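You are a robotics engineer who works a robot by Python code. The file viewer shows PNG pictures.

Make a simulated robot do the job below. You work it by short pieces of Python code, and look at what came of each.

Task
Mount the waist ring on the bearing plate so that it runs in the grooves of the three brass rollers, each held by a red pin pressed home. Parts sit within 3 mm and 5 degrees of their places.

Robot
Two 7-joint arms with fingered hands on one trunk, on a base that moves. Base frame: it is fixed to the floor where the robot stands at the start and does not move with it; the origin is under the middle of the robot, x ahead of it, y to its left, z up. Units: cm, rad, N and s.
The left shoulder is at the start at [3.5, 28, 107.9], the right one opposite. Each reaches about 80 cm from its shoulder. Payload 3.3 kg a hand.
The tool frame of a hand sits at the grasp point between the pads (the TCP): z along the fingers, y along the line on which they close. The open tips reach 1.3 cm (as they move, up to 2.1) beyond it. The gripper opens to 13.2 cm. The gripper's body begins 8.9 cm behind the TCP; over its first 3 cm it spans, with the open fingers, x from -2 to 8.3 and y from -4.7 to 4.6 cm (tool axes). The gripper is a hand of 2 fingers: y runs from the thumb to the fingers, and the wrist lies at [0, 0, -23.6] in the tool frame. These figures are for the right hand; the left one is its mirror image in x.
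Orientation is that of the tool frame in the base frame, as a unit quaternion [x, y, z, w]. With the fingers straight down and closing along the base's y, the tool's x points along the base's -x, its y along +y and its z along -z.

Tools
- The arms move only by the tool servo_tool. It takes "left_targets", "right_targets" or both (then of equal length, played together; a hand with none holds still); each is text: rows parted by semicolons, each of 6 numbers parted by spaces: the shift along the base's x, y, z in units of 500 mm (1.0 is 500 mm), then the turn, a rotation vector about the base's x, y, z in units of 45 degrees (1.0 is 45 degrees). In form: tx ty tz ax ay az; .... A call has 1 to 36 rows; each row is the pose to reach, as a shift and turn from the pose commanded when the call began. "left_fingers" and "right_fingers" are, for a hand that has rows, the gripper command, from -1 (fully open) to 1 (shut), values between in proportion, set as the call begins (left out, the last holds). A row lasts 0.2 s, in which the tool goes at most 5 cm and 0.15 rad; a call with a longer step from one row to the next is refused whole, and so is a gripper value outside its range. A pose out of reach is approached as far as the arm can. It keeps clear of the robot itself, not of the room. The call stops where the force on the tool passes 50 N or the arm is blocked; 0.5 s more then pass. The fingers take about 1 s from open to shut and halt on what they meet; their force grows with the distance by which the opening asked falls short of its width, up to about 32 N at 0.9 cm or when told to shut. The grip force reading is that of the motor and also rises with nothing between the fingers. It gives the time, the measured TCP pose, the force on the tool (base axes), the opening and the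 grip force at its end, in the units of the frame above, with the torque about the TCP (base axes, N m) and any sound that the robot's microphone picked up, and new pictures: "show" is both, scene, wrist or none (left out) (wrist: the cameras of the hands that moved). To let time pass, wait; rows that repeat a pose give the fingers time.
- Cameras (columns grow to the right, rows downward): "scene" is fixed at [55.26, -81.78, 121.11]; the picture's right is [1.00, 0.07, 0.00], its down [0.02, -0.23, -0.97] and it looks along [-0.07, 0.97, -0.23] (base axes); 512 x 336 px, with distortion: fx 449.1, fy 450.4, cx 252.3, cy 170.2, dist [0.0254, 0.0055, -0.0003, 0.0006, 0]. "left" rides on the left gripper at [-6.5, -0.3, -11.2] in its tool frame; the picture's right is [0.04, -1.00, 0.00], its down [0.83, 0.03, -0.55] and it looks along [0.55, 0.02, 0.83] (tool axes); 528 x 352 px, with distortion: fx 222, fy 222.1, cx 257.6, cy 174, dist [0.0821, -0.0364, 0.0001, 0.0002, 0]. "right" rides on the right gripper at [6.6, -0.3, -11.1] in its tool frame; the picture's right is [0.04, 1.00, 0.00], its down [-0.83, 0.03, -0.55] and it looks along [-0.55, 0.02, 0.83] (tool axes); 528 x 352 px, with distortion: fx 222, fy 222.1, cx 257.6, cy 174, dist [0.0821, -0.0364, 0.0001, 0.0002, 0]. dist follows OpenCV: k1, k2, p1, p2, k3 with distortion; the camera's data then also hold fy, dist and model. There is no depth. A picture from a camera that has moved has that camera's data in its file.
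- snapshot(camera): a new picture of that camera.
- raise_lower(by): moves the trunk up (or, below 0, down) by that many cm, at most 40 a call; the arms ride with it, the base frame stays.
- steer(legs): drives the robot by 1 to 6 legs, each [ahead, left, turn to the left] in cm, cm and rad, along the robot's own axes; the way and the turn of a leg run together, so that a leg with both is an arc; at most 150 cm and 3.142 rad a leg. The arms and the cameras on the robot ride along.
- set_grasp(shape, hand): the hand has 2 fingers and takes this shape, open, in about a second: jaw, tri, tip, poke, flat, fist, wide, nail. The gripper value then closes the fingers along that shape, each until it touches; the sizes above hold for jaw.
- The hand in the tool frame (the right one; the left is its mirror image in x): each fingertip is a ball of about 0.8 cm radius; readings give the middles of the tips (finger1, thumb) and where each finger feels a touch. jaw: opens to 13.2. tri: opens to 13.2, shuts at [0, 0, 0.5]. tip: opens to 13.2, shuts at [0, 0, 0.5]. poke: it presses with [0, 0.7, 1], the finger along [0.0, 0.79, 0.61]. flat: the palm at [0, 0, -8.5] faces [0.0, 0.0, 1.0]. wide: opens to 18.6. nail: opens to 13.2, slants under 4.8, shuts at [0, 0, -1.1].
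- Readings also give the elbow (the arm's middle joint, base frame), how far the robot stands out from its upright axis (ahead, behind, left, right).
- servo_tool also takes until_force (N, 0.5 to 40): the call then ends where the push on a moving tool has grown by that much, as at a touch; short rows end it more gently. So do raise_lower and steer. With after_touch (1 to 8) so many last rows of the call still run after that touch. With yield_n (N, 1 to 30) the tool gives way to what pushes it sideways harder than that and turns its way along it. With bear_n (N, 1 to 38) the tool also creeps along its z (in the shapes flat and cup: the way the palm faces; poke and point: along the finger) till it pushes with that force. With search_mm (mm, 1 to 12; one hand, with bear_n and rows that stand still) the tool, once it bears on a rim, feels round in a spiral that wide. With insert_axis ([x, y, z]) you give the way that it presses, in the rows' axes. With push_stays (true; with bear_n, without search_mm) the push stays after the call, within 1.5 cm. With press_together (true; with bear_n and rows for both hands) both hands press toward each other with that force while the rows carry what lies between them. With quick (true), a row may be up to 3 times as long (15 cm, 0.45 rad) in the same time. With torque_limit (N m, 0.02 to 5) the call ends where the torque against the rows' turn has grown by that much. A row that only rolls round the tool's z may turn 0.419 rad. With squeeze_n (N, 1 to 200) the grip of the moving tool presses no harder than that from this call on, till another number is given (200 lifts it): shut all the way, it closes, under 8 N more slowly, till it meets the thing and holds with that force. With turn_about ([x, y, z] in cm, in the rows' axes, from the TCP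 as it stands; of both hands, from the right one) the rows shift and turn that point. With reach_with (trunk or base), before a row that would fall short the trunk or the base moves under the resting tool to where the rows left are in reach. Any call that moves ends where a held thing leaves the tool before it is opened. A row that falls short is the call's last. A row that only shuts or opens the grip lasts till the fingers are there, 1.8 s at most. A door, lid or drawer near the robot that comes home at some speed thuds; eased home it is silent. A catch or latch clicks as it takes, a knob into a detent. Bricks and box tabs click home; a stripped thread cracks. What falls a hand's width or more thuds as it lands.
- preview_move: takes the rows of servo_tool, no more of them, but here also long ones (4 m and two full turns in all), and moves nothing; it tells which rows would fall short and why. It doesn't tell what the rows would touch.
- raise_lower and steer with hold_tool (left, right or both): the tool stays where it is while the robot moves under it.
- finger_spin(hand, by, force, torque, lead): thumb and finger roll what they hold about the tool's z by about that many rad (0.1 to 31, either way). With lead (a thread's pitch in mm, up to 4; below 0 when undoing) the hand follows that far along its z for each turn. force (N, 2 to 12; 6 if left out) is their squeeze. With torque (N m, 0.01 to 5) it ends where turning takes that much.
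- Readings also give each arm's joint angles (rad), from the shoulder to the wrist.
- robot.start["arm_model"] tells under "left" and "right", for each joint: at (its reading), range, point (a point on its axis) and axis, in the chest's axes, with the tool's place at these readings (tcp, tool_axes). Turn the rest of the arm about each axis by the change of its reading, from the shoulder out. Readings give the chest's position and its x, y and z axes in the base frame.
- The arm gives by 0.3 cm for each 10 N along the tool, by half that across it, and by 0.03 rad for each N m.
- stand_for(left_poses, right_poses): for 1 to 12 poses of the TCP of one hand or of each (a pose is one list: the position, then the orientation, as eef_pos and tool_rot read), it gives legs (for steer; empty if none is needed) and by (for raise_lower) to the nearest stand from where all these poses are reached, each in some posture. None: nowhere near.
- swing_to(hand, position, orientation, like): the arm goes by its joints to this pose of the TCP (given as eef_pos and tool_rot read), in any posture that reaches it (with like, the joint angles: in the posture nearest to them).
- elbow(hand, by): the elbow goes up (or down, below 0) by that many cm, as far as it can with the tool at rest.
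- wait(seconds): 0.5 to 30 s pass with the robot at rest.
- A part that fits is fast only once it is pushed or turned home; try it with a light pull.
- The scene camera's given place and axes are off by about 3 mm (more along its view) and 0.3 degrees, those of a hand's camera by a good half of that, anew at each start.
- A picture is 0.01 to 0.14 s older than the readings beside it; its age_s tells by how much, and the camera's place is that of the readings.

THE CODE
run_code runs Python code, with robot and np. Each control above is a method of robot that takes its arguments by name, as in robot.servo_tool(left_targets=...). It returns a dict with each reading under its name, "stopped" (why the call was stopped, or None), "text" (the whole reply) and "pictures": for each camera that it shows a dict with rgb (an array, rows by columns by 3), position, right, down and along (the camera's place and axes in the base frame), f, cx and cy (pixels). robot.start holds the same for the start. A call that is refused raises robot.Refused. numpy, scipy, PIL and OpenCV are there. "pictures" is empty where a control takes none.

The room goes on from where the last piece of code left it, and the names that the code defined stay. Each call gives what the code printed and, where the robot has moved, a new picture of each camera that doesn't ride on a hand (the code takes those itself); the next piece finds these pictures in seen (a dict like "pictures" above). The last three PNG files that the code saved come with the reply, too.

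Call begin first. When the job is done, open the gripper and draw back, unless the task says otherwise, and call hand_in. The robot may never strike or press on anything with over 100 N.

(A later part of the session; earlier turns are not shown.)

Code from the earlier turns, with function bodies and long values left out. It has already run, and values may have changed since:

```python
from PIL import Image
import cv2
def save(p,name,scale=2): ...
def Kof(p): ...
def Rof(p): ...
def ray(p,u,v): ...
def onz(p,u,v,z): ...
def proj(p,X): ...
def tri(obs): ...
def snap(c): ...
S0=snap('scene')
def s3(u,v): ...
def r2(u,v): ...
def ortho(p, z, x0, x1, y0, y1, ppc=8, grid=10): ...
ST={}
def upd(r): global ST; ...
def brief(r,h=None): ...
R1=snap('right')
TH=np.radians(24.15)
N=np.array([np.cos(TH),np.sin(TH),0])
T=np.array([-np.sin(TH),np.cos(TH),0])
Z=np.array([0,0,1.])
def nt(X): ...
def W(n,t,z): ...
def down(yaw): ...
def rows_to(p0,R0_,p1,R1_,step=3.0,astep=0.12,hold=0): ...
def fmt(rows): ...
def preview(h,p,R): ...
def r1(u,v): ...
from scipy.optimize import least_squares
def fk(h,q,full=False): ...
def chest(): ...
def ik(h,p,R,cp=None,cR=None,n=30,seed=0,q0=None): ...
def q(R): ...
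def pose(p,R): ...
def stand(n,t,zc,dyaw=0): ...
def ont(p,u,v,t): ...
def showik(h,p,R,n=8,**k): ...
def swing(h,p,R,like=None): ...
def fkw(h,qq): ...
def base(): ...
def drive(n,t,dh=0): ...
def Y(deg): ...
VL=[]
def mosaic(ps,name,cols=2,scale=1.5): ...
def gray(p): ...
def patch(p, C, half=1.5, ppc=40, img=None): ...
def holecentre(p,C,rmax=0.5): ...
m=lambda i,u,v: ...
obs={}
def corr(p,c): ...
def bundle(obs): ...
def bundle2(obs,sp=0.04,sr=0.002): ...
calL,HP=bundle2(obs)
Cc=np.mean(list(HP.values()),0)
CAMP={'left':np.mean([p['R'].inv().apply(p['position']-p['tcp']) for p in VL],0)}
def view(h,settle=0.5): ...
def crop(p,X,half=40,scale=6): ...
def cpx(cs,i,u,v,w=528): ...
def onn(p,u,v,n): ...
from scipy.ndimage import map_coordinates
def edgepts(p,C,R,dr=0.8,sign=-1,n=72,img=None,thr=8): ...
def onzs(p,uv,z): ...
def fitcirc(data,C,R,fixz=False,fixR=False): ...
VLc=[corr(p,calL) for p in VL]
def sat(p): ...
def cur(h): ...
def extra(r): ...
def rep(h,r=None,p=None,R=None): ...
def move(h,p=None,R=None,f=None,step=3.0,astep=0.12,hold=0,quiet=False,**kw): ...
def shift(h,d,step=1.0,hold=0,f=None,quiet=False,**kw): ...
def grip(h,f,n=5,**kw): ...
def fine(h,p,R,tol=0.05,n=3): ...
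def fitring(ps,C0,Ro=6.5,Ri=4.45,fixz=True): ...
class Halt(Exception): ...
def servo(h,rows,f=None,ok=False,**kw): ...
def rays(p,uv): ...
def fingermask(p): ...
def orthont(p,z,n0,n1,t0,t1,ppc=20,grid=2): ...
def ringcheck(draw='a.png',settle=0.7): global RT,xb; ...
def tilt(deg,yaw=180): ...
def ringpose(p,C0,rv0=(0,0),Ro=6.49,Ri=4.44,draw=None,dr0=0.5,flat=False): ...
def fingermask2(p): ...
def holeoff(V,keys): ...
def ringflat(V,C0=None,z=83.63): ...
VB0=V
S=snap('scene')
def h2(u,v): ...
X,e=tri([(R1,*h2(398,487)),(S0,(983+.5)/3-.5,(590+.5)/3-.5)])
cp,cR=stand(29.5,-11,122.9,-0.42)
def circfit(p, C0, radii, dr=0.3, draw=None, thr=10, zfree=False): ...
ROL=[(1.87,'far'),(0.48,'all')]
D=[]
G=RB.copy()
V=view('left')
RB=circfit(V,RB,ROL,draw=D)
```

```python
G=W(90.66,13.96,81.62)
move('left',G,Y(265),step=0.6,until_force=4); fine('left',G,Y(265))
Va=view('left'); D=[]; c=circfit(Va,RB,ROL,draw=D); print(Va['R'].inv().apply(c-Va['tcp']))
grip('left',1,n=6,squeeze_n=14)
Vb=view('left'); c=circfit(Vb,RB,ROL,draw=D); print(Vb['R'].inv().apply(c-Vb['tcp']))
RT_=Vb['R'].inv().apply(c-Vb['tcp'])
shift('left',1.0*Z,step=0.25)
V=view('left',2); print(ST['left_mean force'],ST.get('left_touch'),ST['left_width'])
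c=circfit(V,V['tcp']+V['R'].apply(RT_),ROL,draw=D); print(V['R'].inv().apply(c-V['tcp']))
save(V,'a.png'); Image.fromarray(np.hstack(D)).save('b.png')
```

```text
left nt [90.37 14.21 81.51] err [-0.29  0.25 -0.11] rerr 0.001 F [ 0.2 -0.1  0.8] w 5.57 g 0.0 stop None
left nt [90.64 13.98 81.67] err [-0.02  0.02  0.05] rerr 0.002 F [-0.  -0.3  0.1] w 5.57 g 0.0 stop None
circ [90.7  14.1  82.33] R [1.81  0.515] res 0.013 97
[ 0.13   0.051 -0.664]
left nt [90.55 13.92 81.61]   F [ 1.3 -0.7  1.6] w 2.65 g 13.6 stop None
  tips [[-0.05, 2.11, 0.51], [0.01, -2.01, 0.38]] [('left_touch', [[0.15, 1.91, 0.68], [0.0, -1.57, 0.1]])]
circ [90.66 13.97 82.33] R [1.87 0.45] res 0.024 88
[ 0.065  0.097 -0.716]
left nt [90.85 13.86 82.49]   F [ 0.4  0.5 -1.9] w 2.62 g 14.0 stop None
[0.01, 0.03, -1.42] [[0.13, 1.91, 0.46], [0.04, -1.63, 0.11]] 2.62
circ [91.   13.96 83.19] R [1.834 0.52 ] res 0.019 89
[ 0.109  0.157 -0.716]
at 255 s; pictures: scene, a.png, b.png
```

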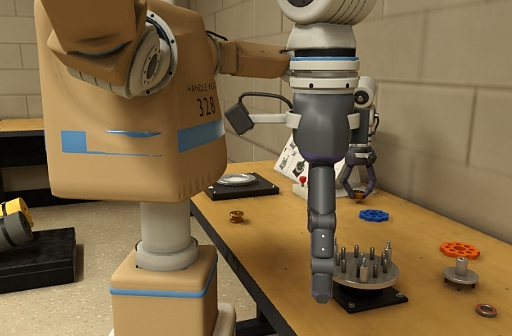

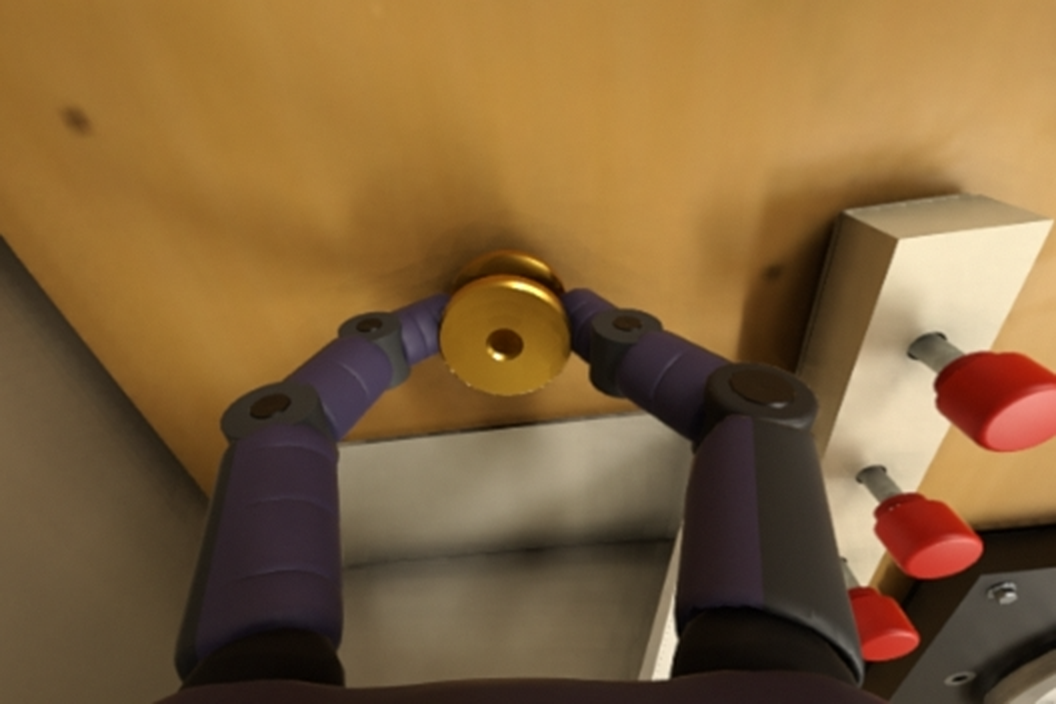

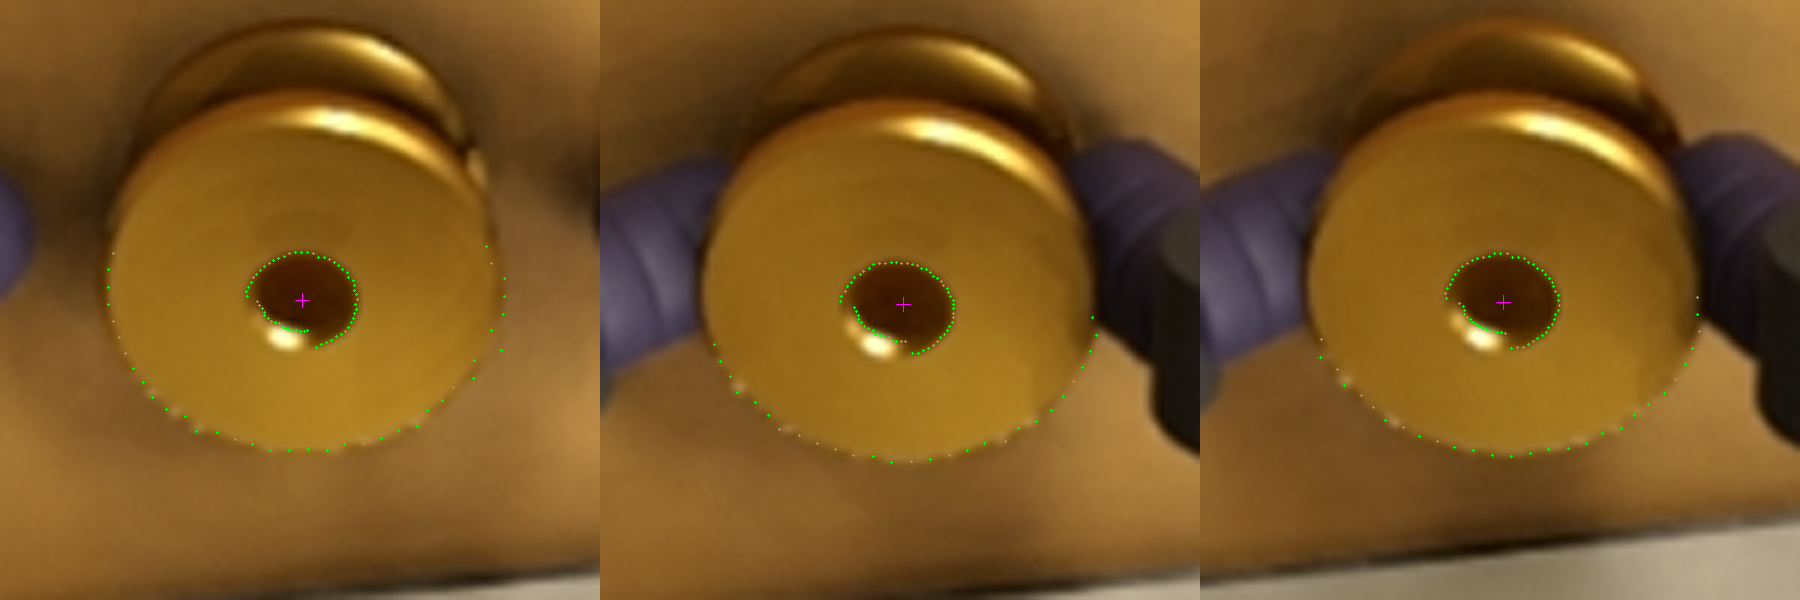

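```python
move('left',W(89.5,10.5,85),Y(265),step=0.8)
move('left',W(86,8,90),Y(250),step=1.2,astep=0.06)
move('left',W(68,12,90),Y(200),step=1.5,astep=0.07)
move('left',W(64,20,84),Y(170),step=1.2,astep=0.07)
print(ST['left_joint angles'],ST.get('left_touch'))
def drive(n,t,dh=0,**kw):
    x,y,h=ST['robot x, y, heading']; legs=[]
    if abs(TH+dh-h)>0.04: legs.append([0,0,float(TH+dh-h)]); h=TH+dh
    d=W(n,t,0)-np.array([x,y,0])
    a=d[0]*np.cos(h)+d[1]*np.sin(h); l=-d[0]*np.sin(h)+d[1]*np.cos(h)
    legs.append([float(a),float(l),0])
    r=upd(robot.steer(legs=legs,**kw)); print('base',np.array(base()),r['stopped'],extra(r)); return r
drive(28,0,-0.1,hold_tool='left'); rep('left'); print(ST['left_joint angles'],ST.get('left_touch'),nt(ST['right_eef_pos']))
V=view('left'); D=[]; c=circfit(V,V['tcp']+V['R'].apply(RT_),ROL,draw=D); print(V['R'].inv().apply(c-V['tcp'])); save(V,'a.png')
```

```text
left nt [89.24 10.49 85.17] err [-0.26 -0.01  0.17] rerr 0.003 F [-0.5  0.8 -1.5] w 2.6 g 13.7 stop None
left nt [86.05  7.91 89.88] err [ 0.05 -0.09 -0.12] rerr 0.005 F [ 0.2  0.4 -1. ] w 2.64 g 13.8 stop None
left nt [67.9  12.26 89.93] err [-0.1   0.26 -0.07] rerr 0.005 F [-0.4  0.6 -1.6] w 2.64 g 13.8 stop None
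left nt [64.17 20.01 83.93] err [ 0.17  0.01 -0.07] rerr 0.005 F [-1.1 -0.  -1.9] w 2.64 g 14.1 stop None
[1.798, 1.506, -2.225, 2.37, -1.239, -0.307, 1.065] [[0.09, 1.89, 0.59], [0.01, -1.81, 0.15]]
base [27.711 -0.523 -0.095] None []
left nt [64.07 20.09 83.99]   F [ 0.5 -0.3 -1.1] w 2.55 g 13.8 stop None
[1.632, 0.562, -1.981, 1.939, -1.192, -0.108, 1.276] [[0.22, 1.84, 0.61], [0.01, -1.7, 0.12]] [ 50.967 -46.009 103.45 ]
circ [64.07 19.97 84.71] R [1.877 0.434] res 0.017 85
[ 0.015  0.132 -0.717]
at 270 s; pictures: scene, a.png
```

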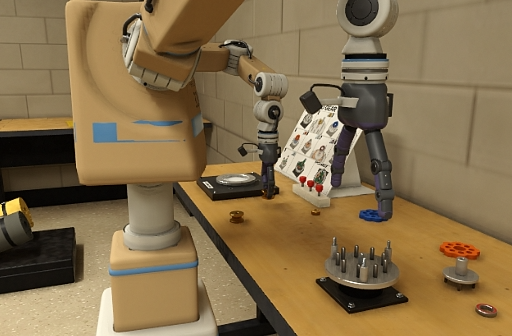

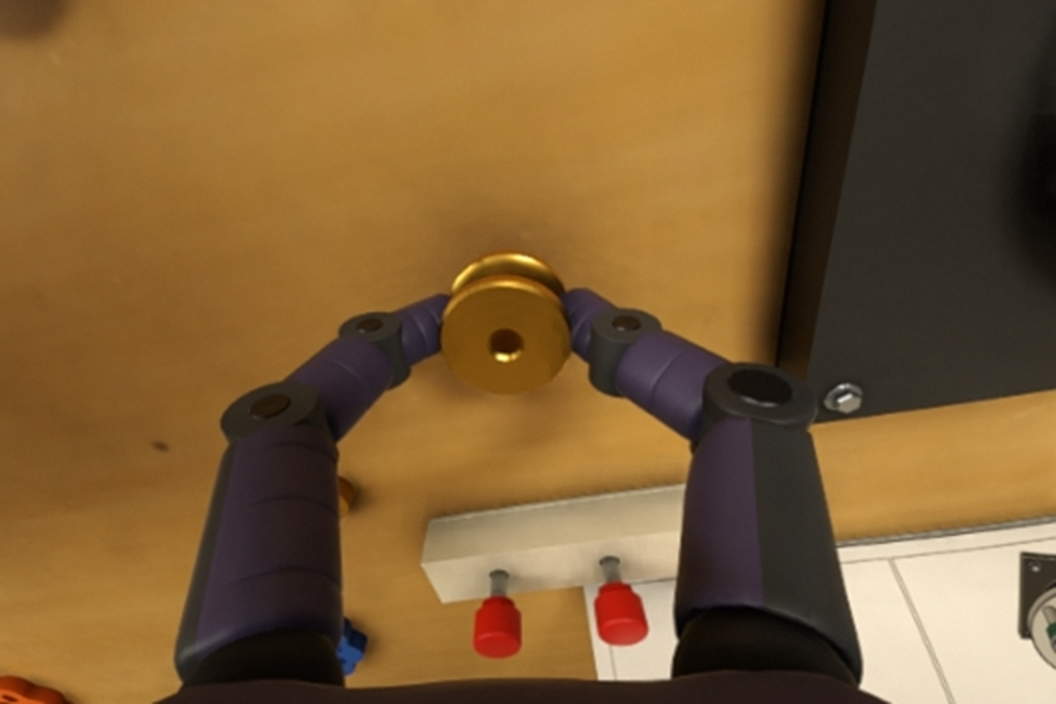

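```python
U={k:(HP[k]-Cc)*[1,1,0]/np.linalg.norm((HP[k]-Cc)[:2]) for k in HP}
RT_=np.array([0.04,0.13,-0.71])
def tcp_for(Xtop,R,rt): return np.array(Xtop)-R.apply(rt)
move('left',W(62,25,88),Y(165),step=1.2)
R_=Y(120); top=HP['H2']+1.25*U['H2']; top[2]=88.7
move('left',tcp_for(top,R_,RT_),R_,step=1.5,astep=0.07)
top[2]=85.2; move('left',tcp_for(top,R_,RT_),R_,step=0.7); fine('left',tcp_for(top,R_,RT_),R_,tol=0.08)
V=view('left'); D=[]; c=circfit(V,V['tcp']+V['R'].apply(RT_),ROL,draw=D); print(V['R'].inv().apply(c-V['tcp']),ST['left_joint angles'])
cr=ringflat(V); print('dist to ring centre',np.linalg.norm((c-cr)[:2])); save(V,'a.png')
```

```text
left nt [62.   24.99 87.86] err [-0.   -0.01 -0.14] rerr 0.004 F [-0.4 -0.8 -0.8] w 2.55 g 13.5 stop None
left nt [56.61 48.97 88.  ] err [0.2  0.3  0.01] rerr 0.004 F [-0.7 -0.3 -1.8] w 2.57 g 13.7 stop None
left nt [56.25 48.45 84.52] err [-0.16 -0.22  0.03] rerr 0.001 F [-0.3 -0.5 -1.6] w 2.57 g 13.5 stop None
left nt [56.42 48.75 84.52] err [0.01 0.07 0.03] rerr 0.003 F [-0.4  0.4 -2.6] w 2.57 g 14.1 stop None
circ [56.33 48.64 85.24] R [1.873 0.424] res 0.012 83
[ 0.043  0.136 -0.71 ] [1.751, 1.557, -2.059, 1.953, -1.26, -0.119, -0.572]
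ring [60.85 40.9  83.63] R 6.487 res 0.013 76
dist to ring centre 8.960579094671454
at 280 s; pictures: scene, a.png
```

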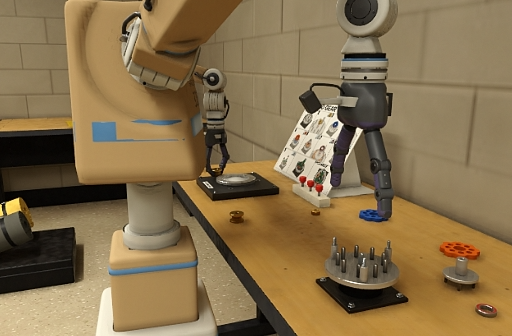

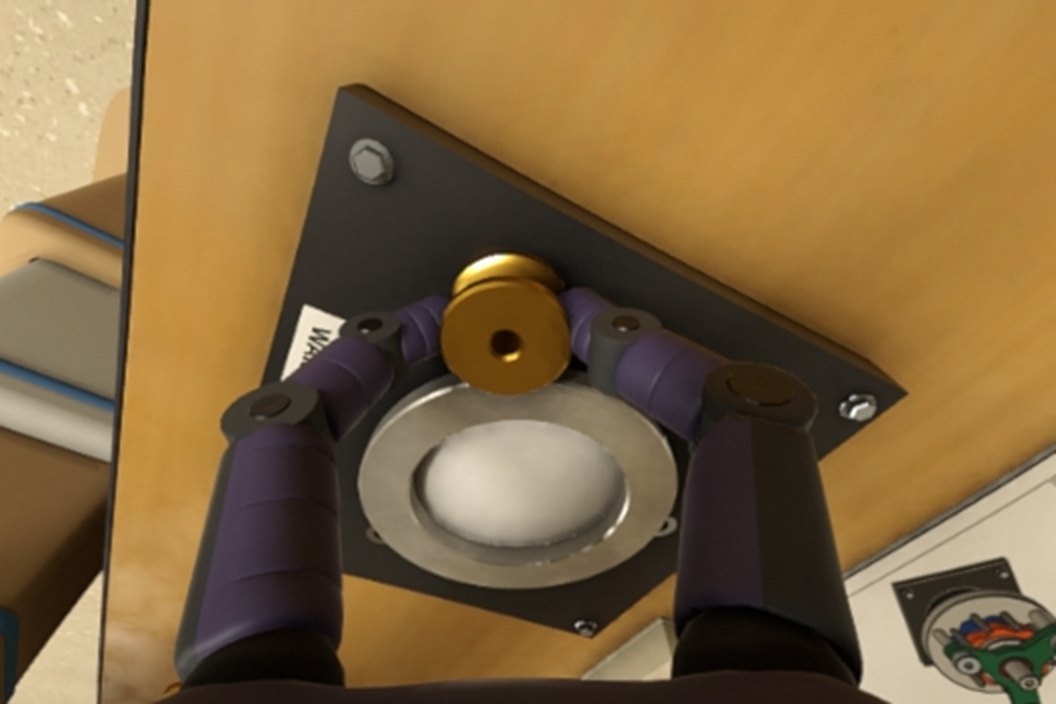

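```python
shift('left',-1.2*Z,step=0.1,until_force=3)
V=view('left'); print(ST['left_mean force']); ROLZ=84.42
def rollerstate(k,V=None,D=None):
    V=V or view('left'); C=V['tcp']+V['R'].apply(RT_); print('  top z by hand %.2f'%C[2]); C[2]=ROLZ
    c=circfit(V,C,ROL,draw=D); cr=ringflat(V); e=c-HP[k]
    print('  roller-hole',nt(e)[:2].round(2),'radial %.2f'%(e@U[k]),'ring off',nt(cr-Cc)[:2].round(2),'roller-ring %.2f'%np.linalg.norm((c-cr)[:2]),'F',nt(ST['left_mean force']).round(1)); return V,c,cr
V,c,cr=rollerstate('H2',V)
e=(HP['H2']+0.45*U['H2']-c)*[1,1,0]
shift('left',e,step=0.1,until_force=5); V,c,cr=rollerstate('H2'); save(V,'a.png')
S=snap('scene'); Image.fromarray(crop(S,Cc+1*Z,36,14)[0]).save('b.png')
```

```text
!! ["stopped in row 11 (left hand): the force on the tool changed by as much as was asked; the commanded pose now lies on the row's line, as far along as the tool got"]
left nt [56.35 48.7  83.84]   F [-0.1 -0.2 -1.6] w 2.54 g 14.0 stop stopped in row 11 (left hand): the force on the tool changed by as much as was asked; the commanded pose now lies on the row's line, as far along as the tool got
[-0.53, -0.06, -1.21]
  top z by hand 84.55
circ [56.31 48.53 84.42] R [1.906 0.431] res 0.014 83
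ring [60.89 40.71 83.63] R 6.531 res 0.017 76
  roller-hole [-0.64  1.03] radial 1.21 ring off [-0.    0.02] roller-ring 9.06 F [-0.5  0.2 -1.2]
left nt [56.92 48.07 83.78]   F [-0.2  0.2 -3.1] w 2.54 g 13.6 stop None
  top z by hand 84.48
circ [56.87 47.94 84.42] R [1.88  0.425] res 0.010 83
ring [60.89 40.75 83.63] R 6.484 res 0.018 77
  roller-hole [-0.08  0.45] radial 0.42 ring off [-0.    0.06] roller-ring 8.24 F [ 0.   0.  -1.6]
at 285 s; pictures: scene, a.png, b.png
```

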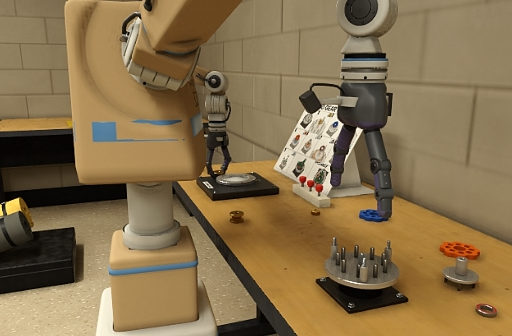

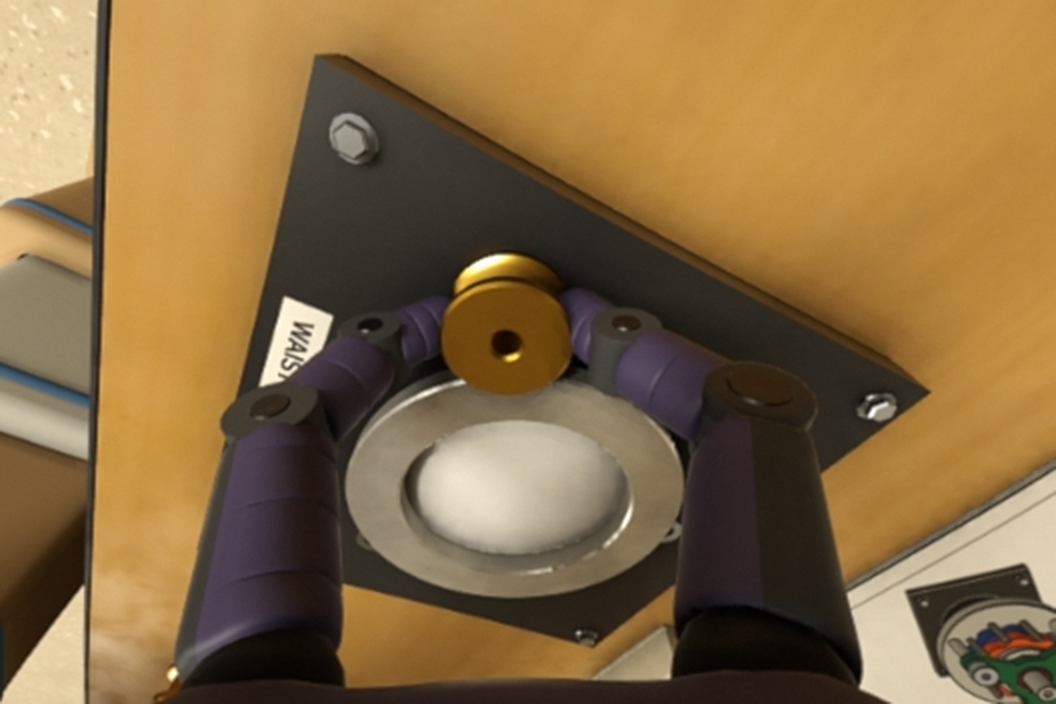

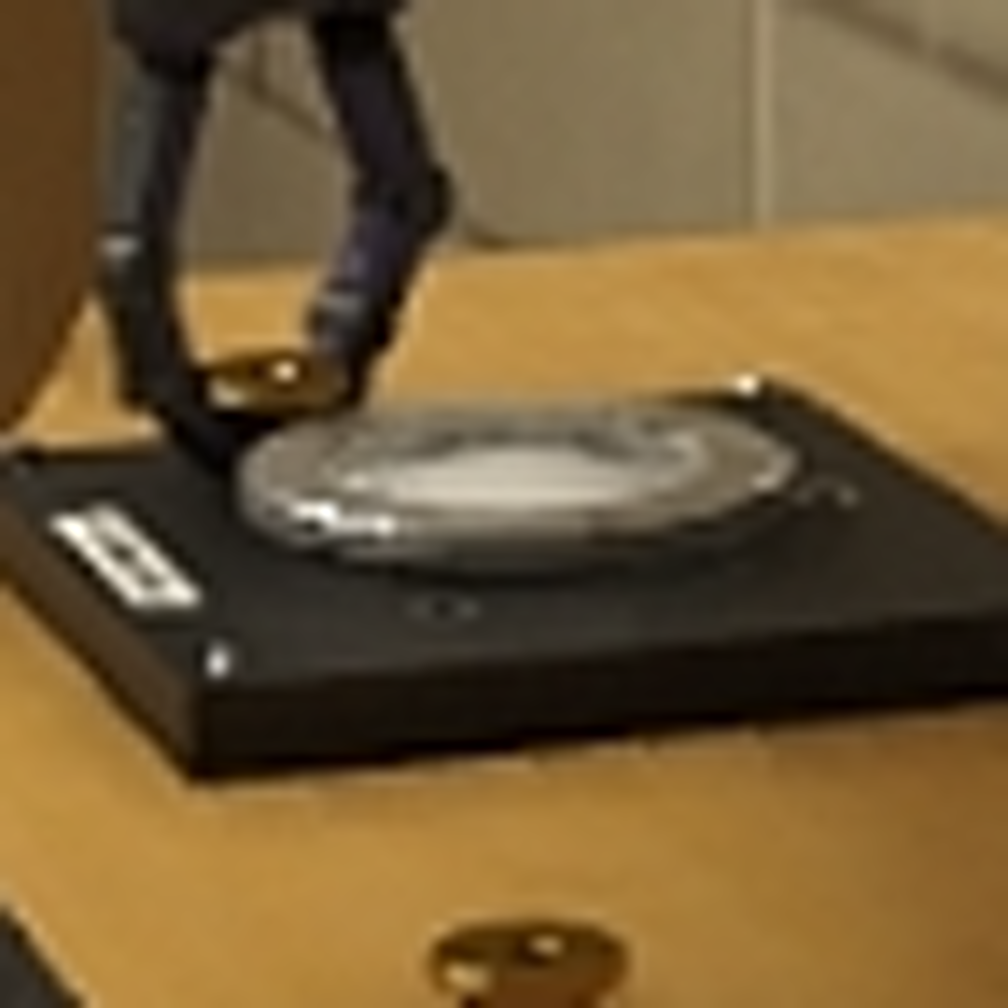

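```python
shift('left',-0.08*Z,step=0.05,hold=1); V,c,cr=rollerstate('H2')
for i in range(3):
    e=(HP['H2']-c)*[1,1,0]
    if np.linalg.norm(e)<0.05: break
    shift('left',e*(0.85 if i==0 else 0.7),step=0.07,hold=1); V,c,cr=rollerstate('H2')
save(V,'a.png')
```

```text
left nt [56.93 48.08 83.78]   F [-0.5  0.2 -1. ] w 2.54 g 14.1 stop None
  top z by hand 84.49
circ [56.86 47.94 84.42] R [1.887 0.426] res 0.011 83
ring [60.89 40.74 83.63] R 6.489 res 0.014 77
  roller-hole [-0.08  0.44] radial 0.42 ring off [-0.01  0.05] roller-ring 8.25 F [ 0.2  0.5 -1.4]
left nt [56.76 47.69 83.71]   F [0.3 0.7 0.5] w 2.54 g 13.8 stop None
  top z by hand 84.42
circ [56.71 47.58 84.42] R [1.868 0.423] res 0.010 84
ring [60.83 40.49 83.63] R 6.465 res 0.015 73
  roller-hole [-0.24  0.08] radial 0.19 ring off [-0.06 -0.2 ] roller-ring 8.20 F [-0.7  1.4  1. ]
left nt [57.01 47.52 83.76]   F [0.1 0.6 0.6] w 2.54 g 14.2 stop None
  top z by hand 84.47
circ [56.99 47.35 84.42] R [1.873 0.427] res 0.009 84
ring [61.1  40.23 83.63] R 6.506 res 0.017 74
  roller-hole [ 0.05 -0.15] radial -0.15 ring off [ 0.21 -0.46] roller-ring 8.22 F [0.2 0.9 1.2]
left nt [57.04 47.51 83.77]   F [-0.4 -0.8  1.5] w 2.55 g 13.8 stop None
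  top z by hand 84.48
circ [56.98 47.38 84.42] R [1.883 0.426] res 0.010 83
ring [61.1  40.21 83.63] R 6.502 res 0.013 74
  roller-hole [ 0.04 -0.12] radial -0.12 ring off [ 0.21 -0.48] roller-ring 8.27 F [ 0.1 -0.6  1.2]
at 291 s; pictures: scene, a.png
```

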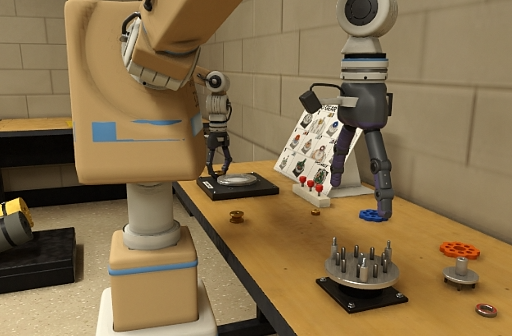

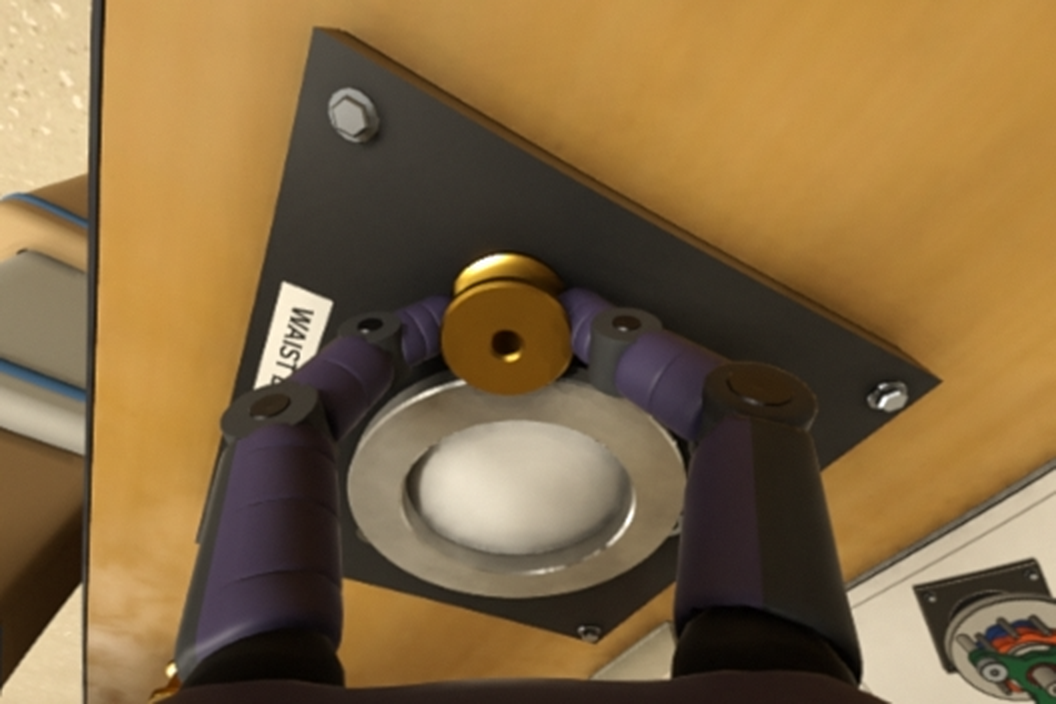

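```python
e=(HP['H2']-c)*[1,1,0]
shift('left',e*0.7,step=0.07,hold=1); V,c,cr=rollerstate('H2')
grip('left',0.2,n=5)
V=view('left'); c2=circfit(V,c,ROL); print(nt(c2-HP['H2']))
shift('left',4*Z,step=0.7)
def overhead(k,yaw,z=88.5):
    R_=Y(yaw); camxy=R_.apply(CAMP['left'])*[1,1,0]; p=HP[k]-camxy*0.8; p[2]=z
    move('left',p,R_,step=2,astep=0.1); return view('left')
V=overhead('H2',120,90); D=[]
C=HP['H2'].copy(); C[2]=ROLZ
c=circfit(V,C,[(1.89,'all'),(0.48,'all')],draw=D); cr=ringflat(V); d=holeoff(V,['H1','H3'])
print('roller-hole',nt(c-HP['H2']),'ring',nt(cr-Cc),np.linalg.norm((c-cr)[:2]))
save(V,'a.png'); Image.fromarray(np.hstack(D)).save('b.png')
```

```text
left nt [57.12 47.72 83.7 ]   F [0.  0.1 1.3] w 2.54 g 14.1 stop None
  top z by hand 84.41
circ [57.04 47.62 84.42] R [1.878 0.422] res 0.013 83
ring [61.11 40.34 83.63] R 6.472 res 0.018 77
  roller-hole [0.1  0.12] radial 0.06 ring off [ 0.22 -0.35] roller-ring 8.34 F [-0.5 -0.7  1.2]
left nt [57.13 47.75 83.66]   F [0.3 0.3 0.3] w 5.4 g 0.1 stop None
  tips [[0.0, 3.5, 0.5], [0.04, -3.5, 0.44]] []
circ [57.08 47.69 84.42] R [1.885 0.419] res 0.012 97
[0.136 0.193 2.364]
left nt [56.95 47.64 87.74]   F [ 0.5 -0.8 -0.5] w 5.4 g 0.1 stop None
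left nt [59.2  43.11 90.05] err [-0.16  0.27  0.05] rerr 0.003 F [ 0.2 -0.4 -0.2] w 5.4 g 0.0 stop None
circ [56.96 47.6  84.42] R [1.9   0.424] res 0.010 113
ring [60.96 40.32 83.63] R 6.527 res 0.001 66
  H1 [-0.19 -0.12  0.  ]
  H3 [0.53 0.72 0.  ]
roller-hole [0.021 0.102 2.364] ring [ 0.064 -0.369  1.569] 8.300026020685593
at 298 s; pictures: scene, a.png, b.png
```

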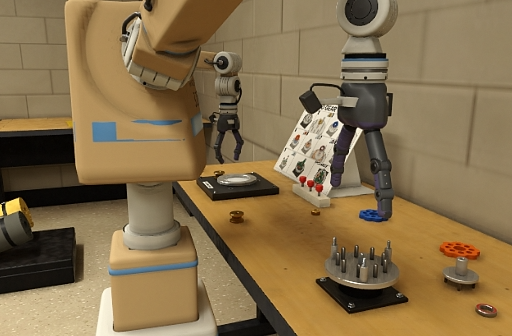

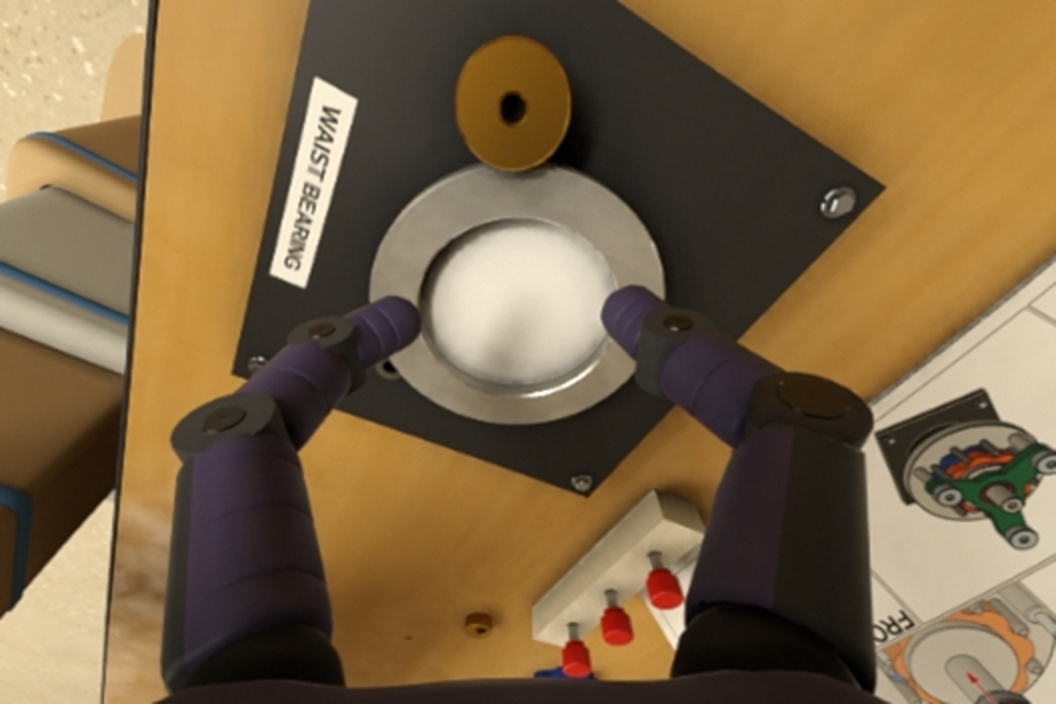

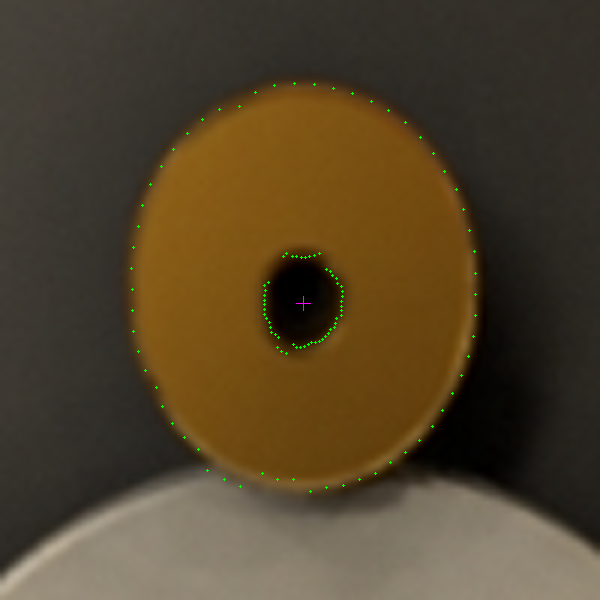

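```python
ZP=82.06
# lines: (axis 0:n const,1:t const, value, from, to, sign of brightness going outward(+axis))
LINES=[[0,49.9,30.5,51,-1],[0,71.9,30.5,51,1],[1,29.7,50.7,71,-1],[1,51.7,50.7,71,1],[0,50.5,36.8,44.6,1],[0,52.05,36.8,44.6,-1],[1,36.35,50.8,51.8,1],[1,45.0,50.8,51.8,-1]]
def linepts(p,L,dr=0.35):
    g=gray(p); fm=fingermask2(p); ax,val,a,b,sg=L; o=nt(p['position']); out=[]
    outer=(val<50 or val>71 or (ax==1 and (val<30 or val>51)))
    if outer and sg*(o[ax]-val)>0: return np.zeros((0,2))
    ch=np.asarray(p['rgb']).astype(np.float32)[...,0]
    for s in np.arange(a,b+1e-6,0.33):
        rr=np.linspace(val-dr,val+dr,41); P=(rr[:,None]*N+s*T if ax==0 else s*N+rr[:,None]*T)+ZP*Z
        c=(P[20]-p['position'])@Rof(p)
        if c[2]<=0 or c[0]**2+c[1]**2>2.2*c[2]**2: continue
        uv=proj(p,P)
        if uv.min()<2 or uv[:,0].max()>525 or uv[:,1].max()>340: continue
        v=map_coordinates(ch,[uv[:,1],uv[:,0]],order=1)
        lo,hi=(v[:4].mean(),v[-4:].mean()) if sg>0 else (v[-4:].mean(),v[:4].mean())
        if hi-lo<45 or fm[int(uv[20,1]+.5),int(uv[20,0]+.5)]: continue
        w=np.clip((v-lo)/(hi-lo),0,1); fr=w.mean(); x=(val+dr-fr*2*dr*41/40+dr/40) if sg>0 else (val-dr+fr*2*dr*41/40-dr/40)
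        out.append(proj(p,(x*N+s*T if ax==0 else s*N+x*T)+ZP*Z)[0])
    return np.array(out).reshape(-1,2)
def ntxy(P): return np.c_[P@N,P@T]
# calibrate the lines from the earlier views, registered on the holes
acc=[[] for L in LINES]
for p0,p in zip(VL,VLc):
    ds=[onz(p,u,v,ZP)-HP[k] for k in obs for (pp,u,v) in obs[k] if pp is p0]
    if len(ds)<3: continue
    d=nt(np.mean(ds,0))
    for j,L in enumerate(LINES):
        e=linepts(p,L)
        if len(e)>2:
            q_=ntxy(onzs(p,e,ZP))-d[:2]; acc[j]+=list(np.c_[q_[:,L[0]],q_[:,1-L[0]]])
SL=[]
for j,L in enumerate(LINES):
    a=np.array(acc[j]); mid=(L[2]+L[3])/2
    s=least_squares(lambda x:np.r_[a[:,0]-x[0]-x[1]*(a[:,1]-mid),x[1]*3],[L[1],0],loss='cauchy',f_scale=0.03); print(L[:2],s.x.round(4),len(a),np.median(np.abs(s.fun)).round(3)); L[1]=s.x[0]; SL.append(s.x[1])
def register(p,verbose=True):
    c=np.zeros(6)
    for it in range(2):
        pc=corr(p,c); E=[linepts(pc,L) for L in LINES]
        def f(c):
            pc=corr(p,c); res=[]
            for L,sl,e in zip(LINES,SL,E):
                if len(e):
                    q_=ntxy(onzs(pc,e,ZP)); res.append((q_[:,L[0]]-L[1]-sl*(q_[:,1-L[0]]-(L[2]+L[3])/2))/0.05)
            return np.concatenate(res)
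        def g(c):
            r_=f(c); return np.r_[np.sign(r_)*np.sqrt(np.log1p(r_**2)),c[:3]/0.07,c[3:]/0.003]
        s=least_squares(g,c); c=s.x
    if verbose: print('  reg',c[:3].round(2),(c[3:]*1000).round(1),[len(e) for e in E],'res %.3f'%(0.05*np.median(np.abs(f(c)))))
    return corr(p,c)
Vr=register(V); c=circfit(Vr,C,[(1.89,'all'),(0.48,'all')]); print('roller-hole',nt(c-HP['H2']))
```

```text
[0, 49.9] [49.876 -0.002] 380 0.013
[0, 71.9] [71.913 -0.001] 486 0.02
[1, 29.7] [29.673  0.001] 667 0.017
[1, 51.7] [51.719  0.001] 547 0.017
[0, 50.5] [50.485 -0.001] 262 0.024
[0, 52.05] [52.043 -0.002] 264 0.014
[1, 36.35] [36.377  0.001] 4 0.005
[1, 45.0] [44.952 -0.   ] 20 0.006
  reg [ 0.07 -0.08  0.09] [-0.1  0.6 -0.5] [49, 47, 48, 34, 24, 24, 0, 4] res 0.006
circ [57.07 47.58 84.42] R [1.891 0.422] res 0.010 113
roller-hole [0.123 0.083 2.364]
at 298 s; pictures: none, as the robot has not moved
```

```python
move('left',W(70,24,93),Y(180),f=0.1)
move('left',W(71.5,21.5,88),Y(180),step=1.5); P1=view('left')
move('left',W(78,21.5,92),Y(180),step=1.5); P2=view('left')
move('left',W(78,28,93),Y(90),step=1.5); 
move('left',W(79.3,31,89),Y(90),step=1.5); P3=view('left'); print(ST['left_joint angles'])
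save(P1,'a.png',3); save(P2,'b.png'); save(P3,'c.png')
```

```text
left nt [70.22 23.69 92.97] err [ 0.22 -0.31 -0.03] rerr 0.007 F [ 0.8 -0.4 -0.8] w 5.9 g 0.1 stop None
left nt [71.55 21.69 87.91] err [ 0.05  0.19 -0.09] rerr 0.004 F [ 0.5 -0.6  0. ] w 5.9 g 0.0 stop None
left nt [78.   21.44 92.04] err [ 0.   -0.06  0.04] rerr 0.004 F [-0.   0.9  0.7] w 5.9 g 0.1 stop None
left nt [77.83 28.13 92.83] err [-0.17  0.13 -0.17] rerr 0.007 F [-0.3  0.1  0.5] w 5.9 g 0.0 stop None
left nt [79.3  30.82 89.25] err [ 0.   -0.18  0.25] rerr 0.002 F [ 0.2 -0.1 -0.5] w 5.9 g 0.1 stop None
[1.81, 0.52, -2.217, 1.164, -1.138, 0.379, -0.805]
at 310 s; pictures: scene, a.png, b.png, c.png
```

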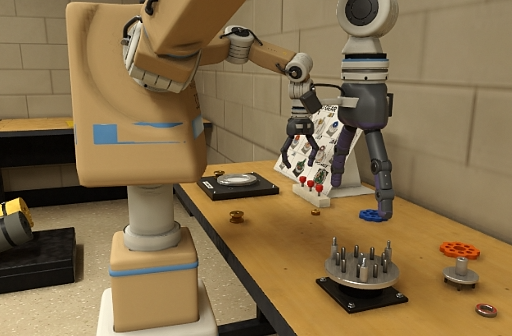

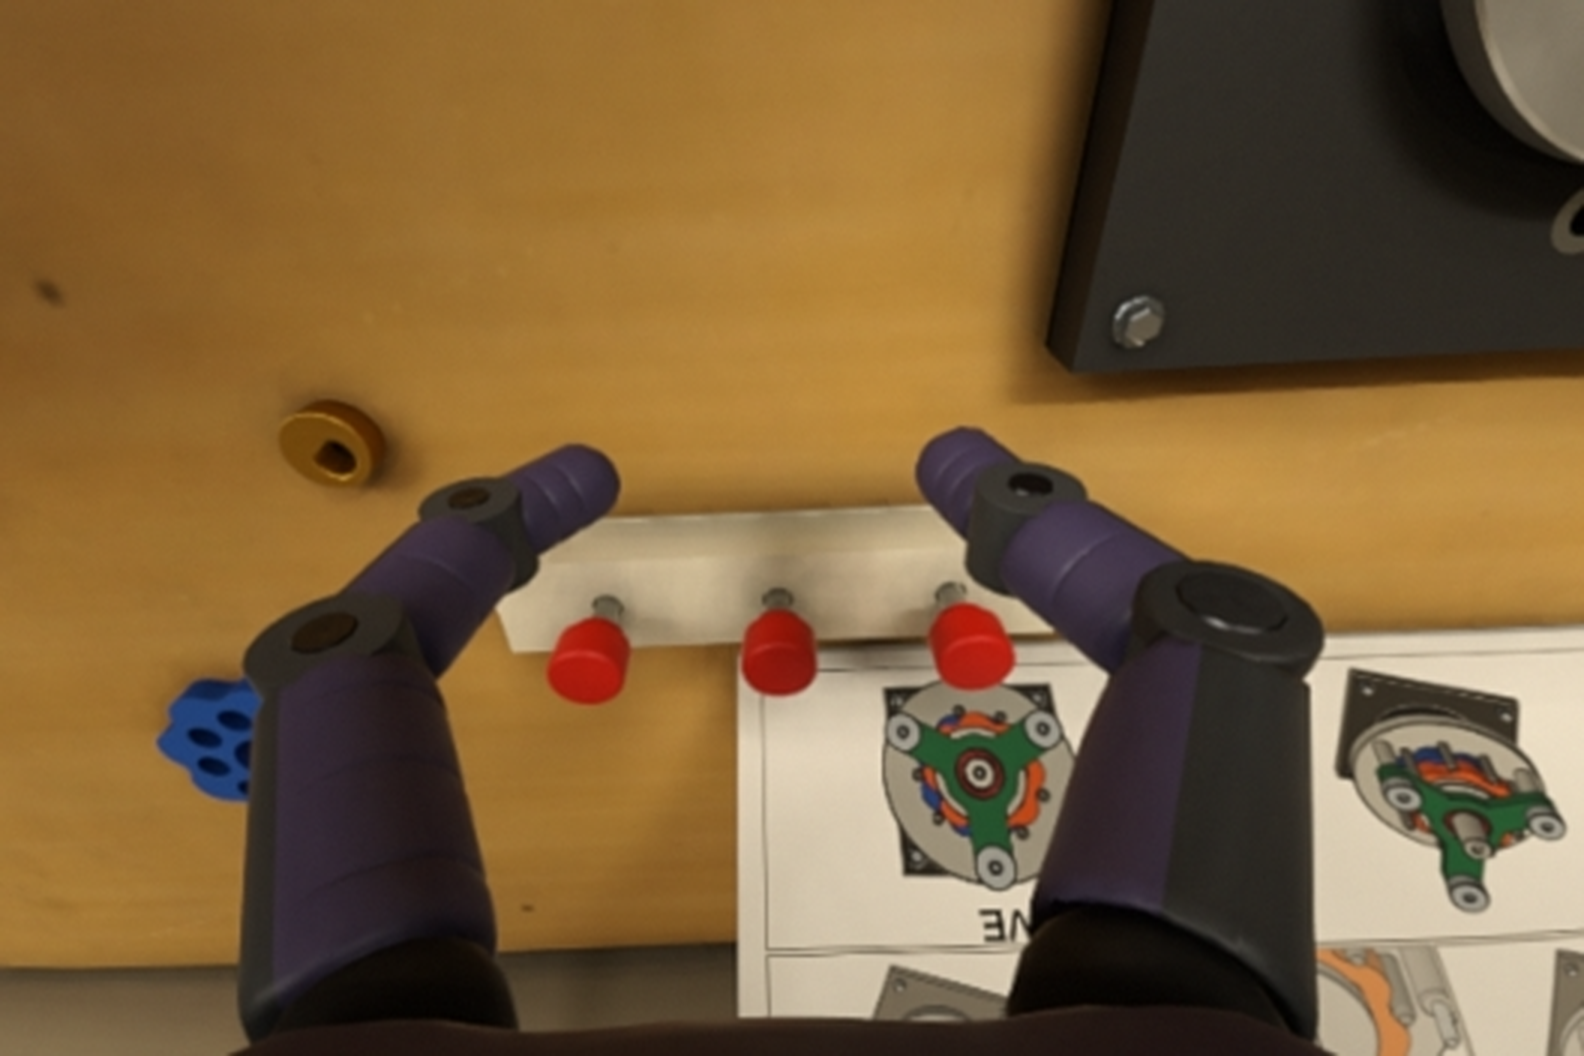

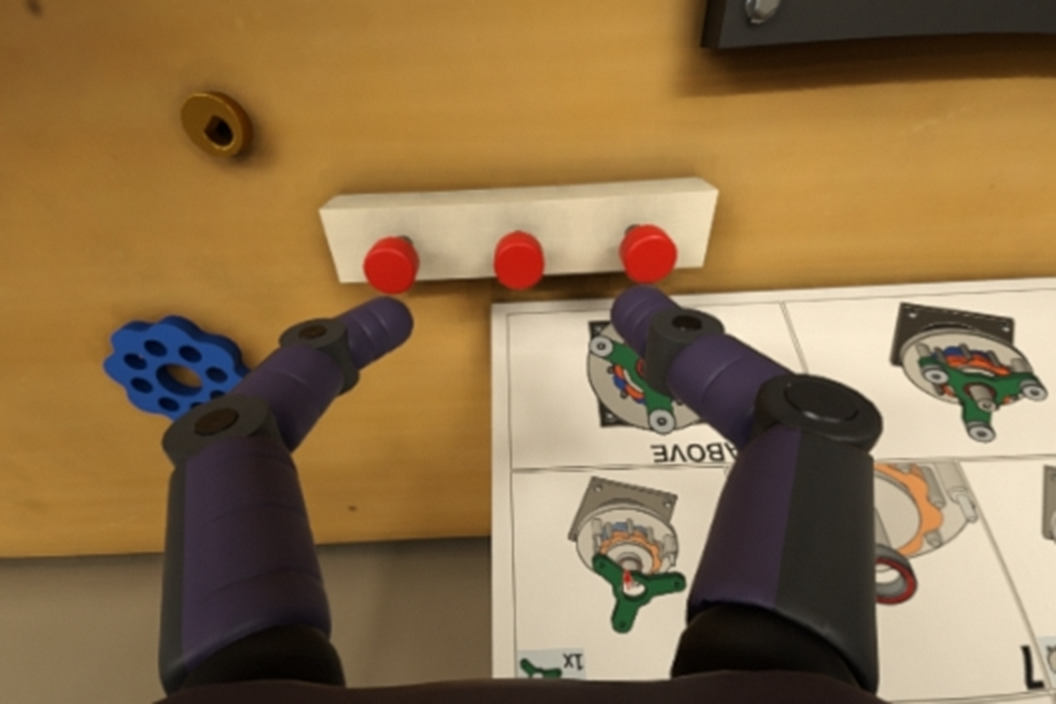

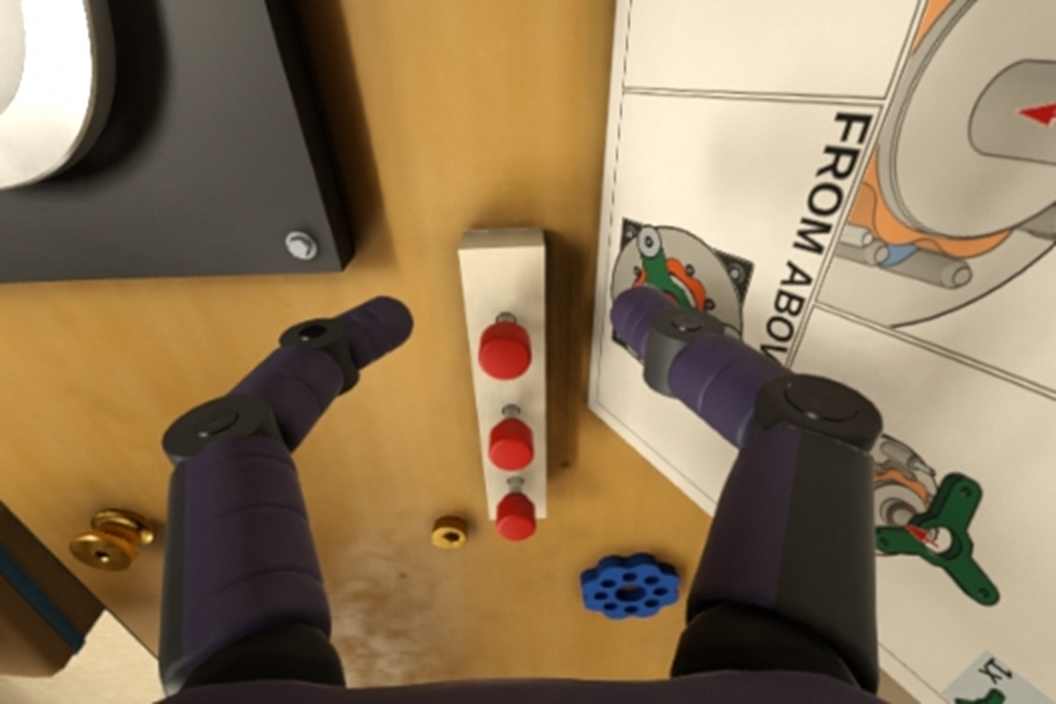

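```python
def red(p):
    a=np.asarray(p['rgb']).astype(np.float32); return 255*(1-(a[...,1]+3)/(a[...,0]+6))
def headfit(ps,C0,R=1.0,fixz=False):
    C=np.array(C0,float)
    for it in range(4):
        data=[]
        for p in ps:
            e=edgepts(p,C,R,0.45 if it<2 else 0.25,-1,n=60,img=red(p),thr=50)
            if not len(e): continue
            P=onzs(p,e,C[2]); w=(P-p['position'])[:,:2]; k=((P-C)[:,:2]*w).sum(1)>-0.05*np.linalg.norm(w,axis=1); k&=~fingermask2(p)[(e[:,1]+.5).astype(int),(e[:,0]+.5).astype(int)]
            data.append((p,e[k]))
        z=C[2]; C,R_,res=fitcirc(data,C,R,fixz=fixz)
        if fixz: C[2]=z
    print('head',nt(C).round(2),'R %.3f res %.3f'%(R_,res),[len(e) for p,e in data]); return C
def h3(u,v): return ((u+.5)/3-.5,(v+.5)/3-.5)
PIN=[]
for a,b,c in [((587,675),(389,272),(516,525)),((779,667),(518,267),(511,453)),((973,660),(649,261),(505,358))]:
    X,e=tri([(P1,*h3(*a)),(P2,*h2(*b)),(P3,*h2(*c))]); print(nt(X),e)
    PIN.append(headfit([P1,P2,P3],X))
X,e=tri([(P1,*h3(950,592)),(P3,*h2(506,320))]); print('holder hole',nt(X),e)
S=snap('scene')
for uv in [(958,553),(958,575),(958,580),(958,588)]: print(nt(ont(S0,*h3(*uv),16.0)))
```

```text
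[78.921 16.213 85.459] [0.043, 0.033, 0.021]
head [78.9  16.21 85.52] R 1.048 res 0.010 [14, 16, 3]
[78.892 21.706 85.49 ] [0.055, 0.047, 0.025]
head [78.86 21.72 85.5 ] R 1.055 res 0.011 [32, 11, 14]
[78.884 27.19  85.48 ] [0.071, 0.064, 0.032]
head [78.84 27.22 85.58] R 1.045 res 0.013 [31, 12, 33]
holder hole [78.854 27.23  82.458] [0.036, 0.036]
[78.758 16.    86.534]
[78.844 16.    84.292]
[78.863 16.    83.78 ]
[78.895 16.    82.959]
at 310 s; pictures: none, as the robot has not moved
```

```python
def overlay(p,C,circs,half=50,sc=8):
    im,(u0,v0,_)=crop(p,C,half,sc); im=np.ascontiguousarray(im); a=np.linspace(0,2*np.pi,40)
    for X,R_,col in circs:
        uv=proj(p,np.array(X)+R_*(np.cos(a)[:,None]*N+np.sin(a)[:,None]*T))
        for u,v in uv: cv2.circle(im,(int((u-u0+.5)*sc),int((v-v0+.5)*sc)),1,col,-1)
    return im
X=PIN[1].copy(); X[2]=85.52
ims=[overlay(p,X-1.5*Z,[(X,1.05,(0,255,0)),(X-1.6*Z,1.05,(0,255,255)),(X-2.0*Z,0.7,(0,0,255)),(X-3.06*Z,0.35,(255,0,255))],45,9) for p in (Vb,P1)]
Image.fromarray(np.hstack(ims)).save('b.png')
G=PIN[2].copy(); G[2]=88
move('left',G,Y(90),f=0.42,step=1.0); fine('left',G,Y(90))
V=view('left'); X=PIN[2].copy(); X[2]=85.52; c=headfit([V],X,1.05,True); print(V['R'].inv().apply(c-V['tcp'])); save(V,'a.png')
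```

```text
left nt [78.77 27.17 87.91] err [-0.07 -0.05 -0.09] rerr 0.004 F [ 0.  -0.2  0.4] w 3.69 g 0.0 stop None
left nt [78.88 27.43 87.91] err [ 0.04  0.21 -0.09] rerr 0.008 F [0.4 0.  0.5] w 3.83 g 0.1 stop None
head [78.94 27.31 85.52] R 1.060 res 0.006 [34]
[ 0.11  -0.038  2.411]
at 314 s; pictures: scene, b.png, a.png
```

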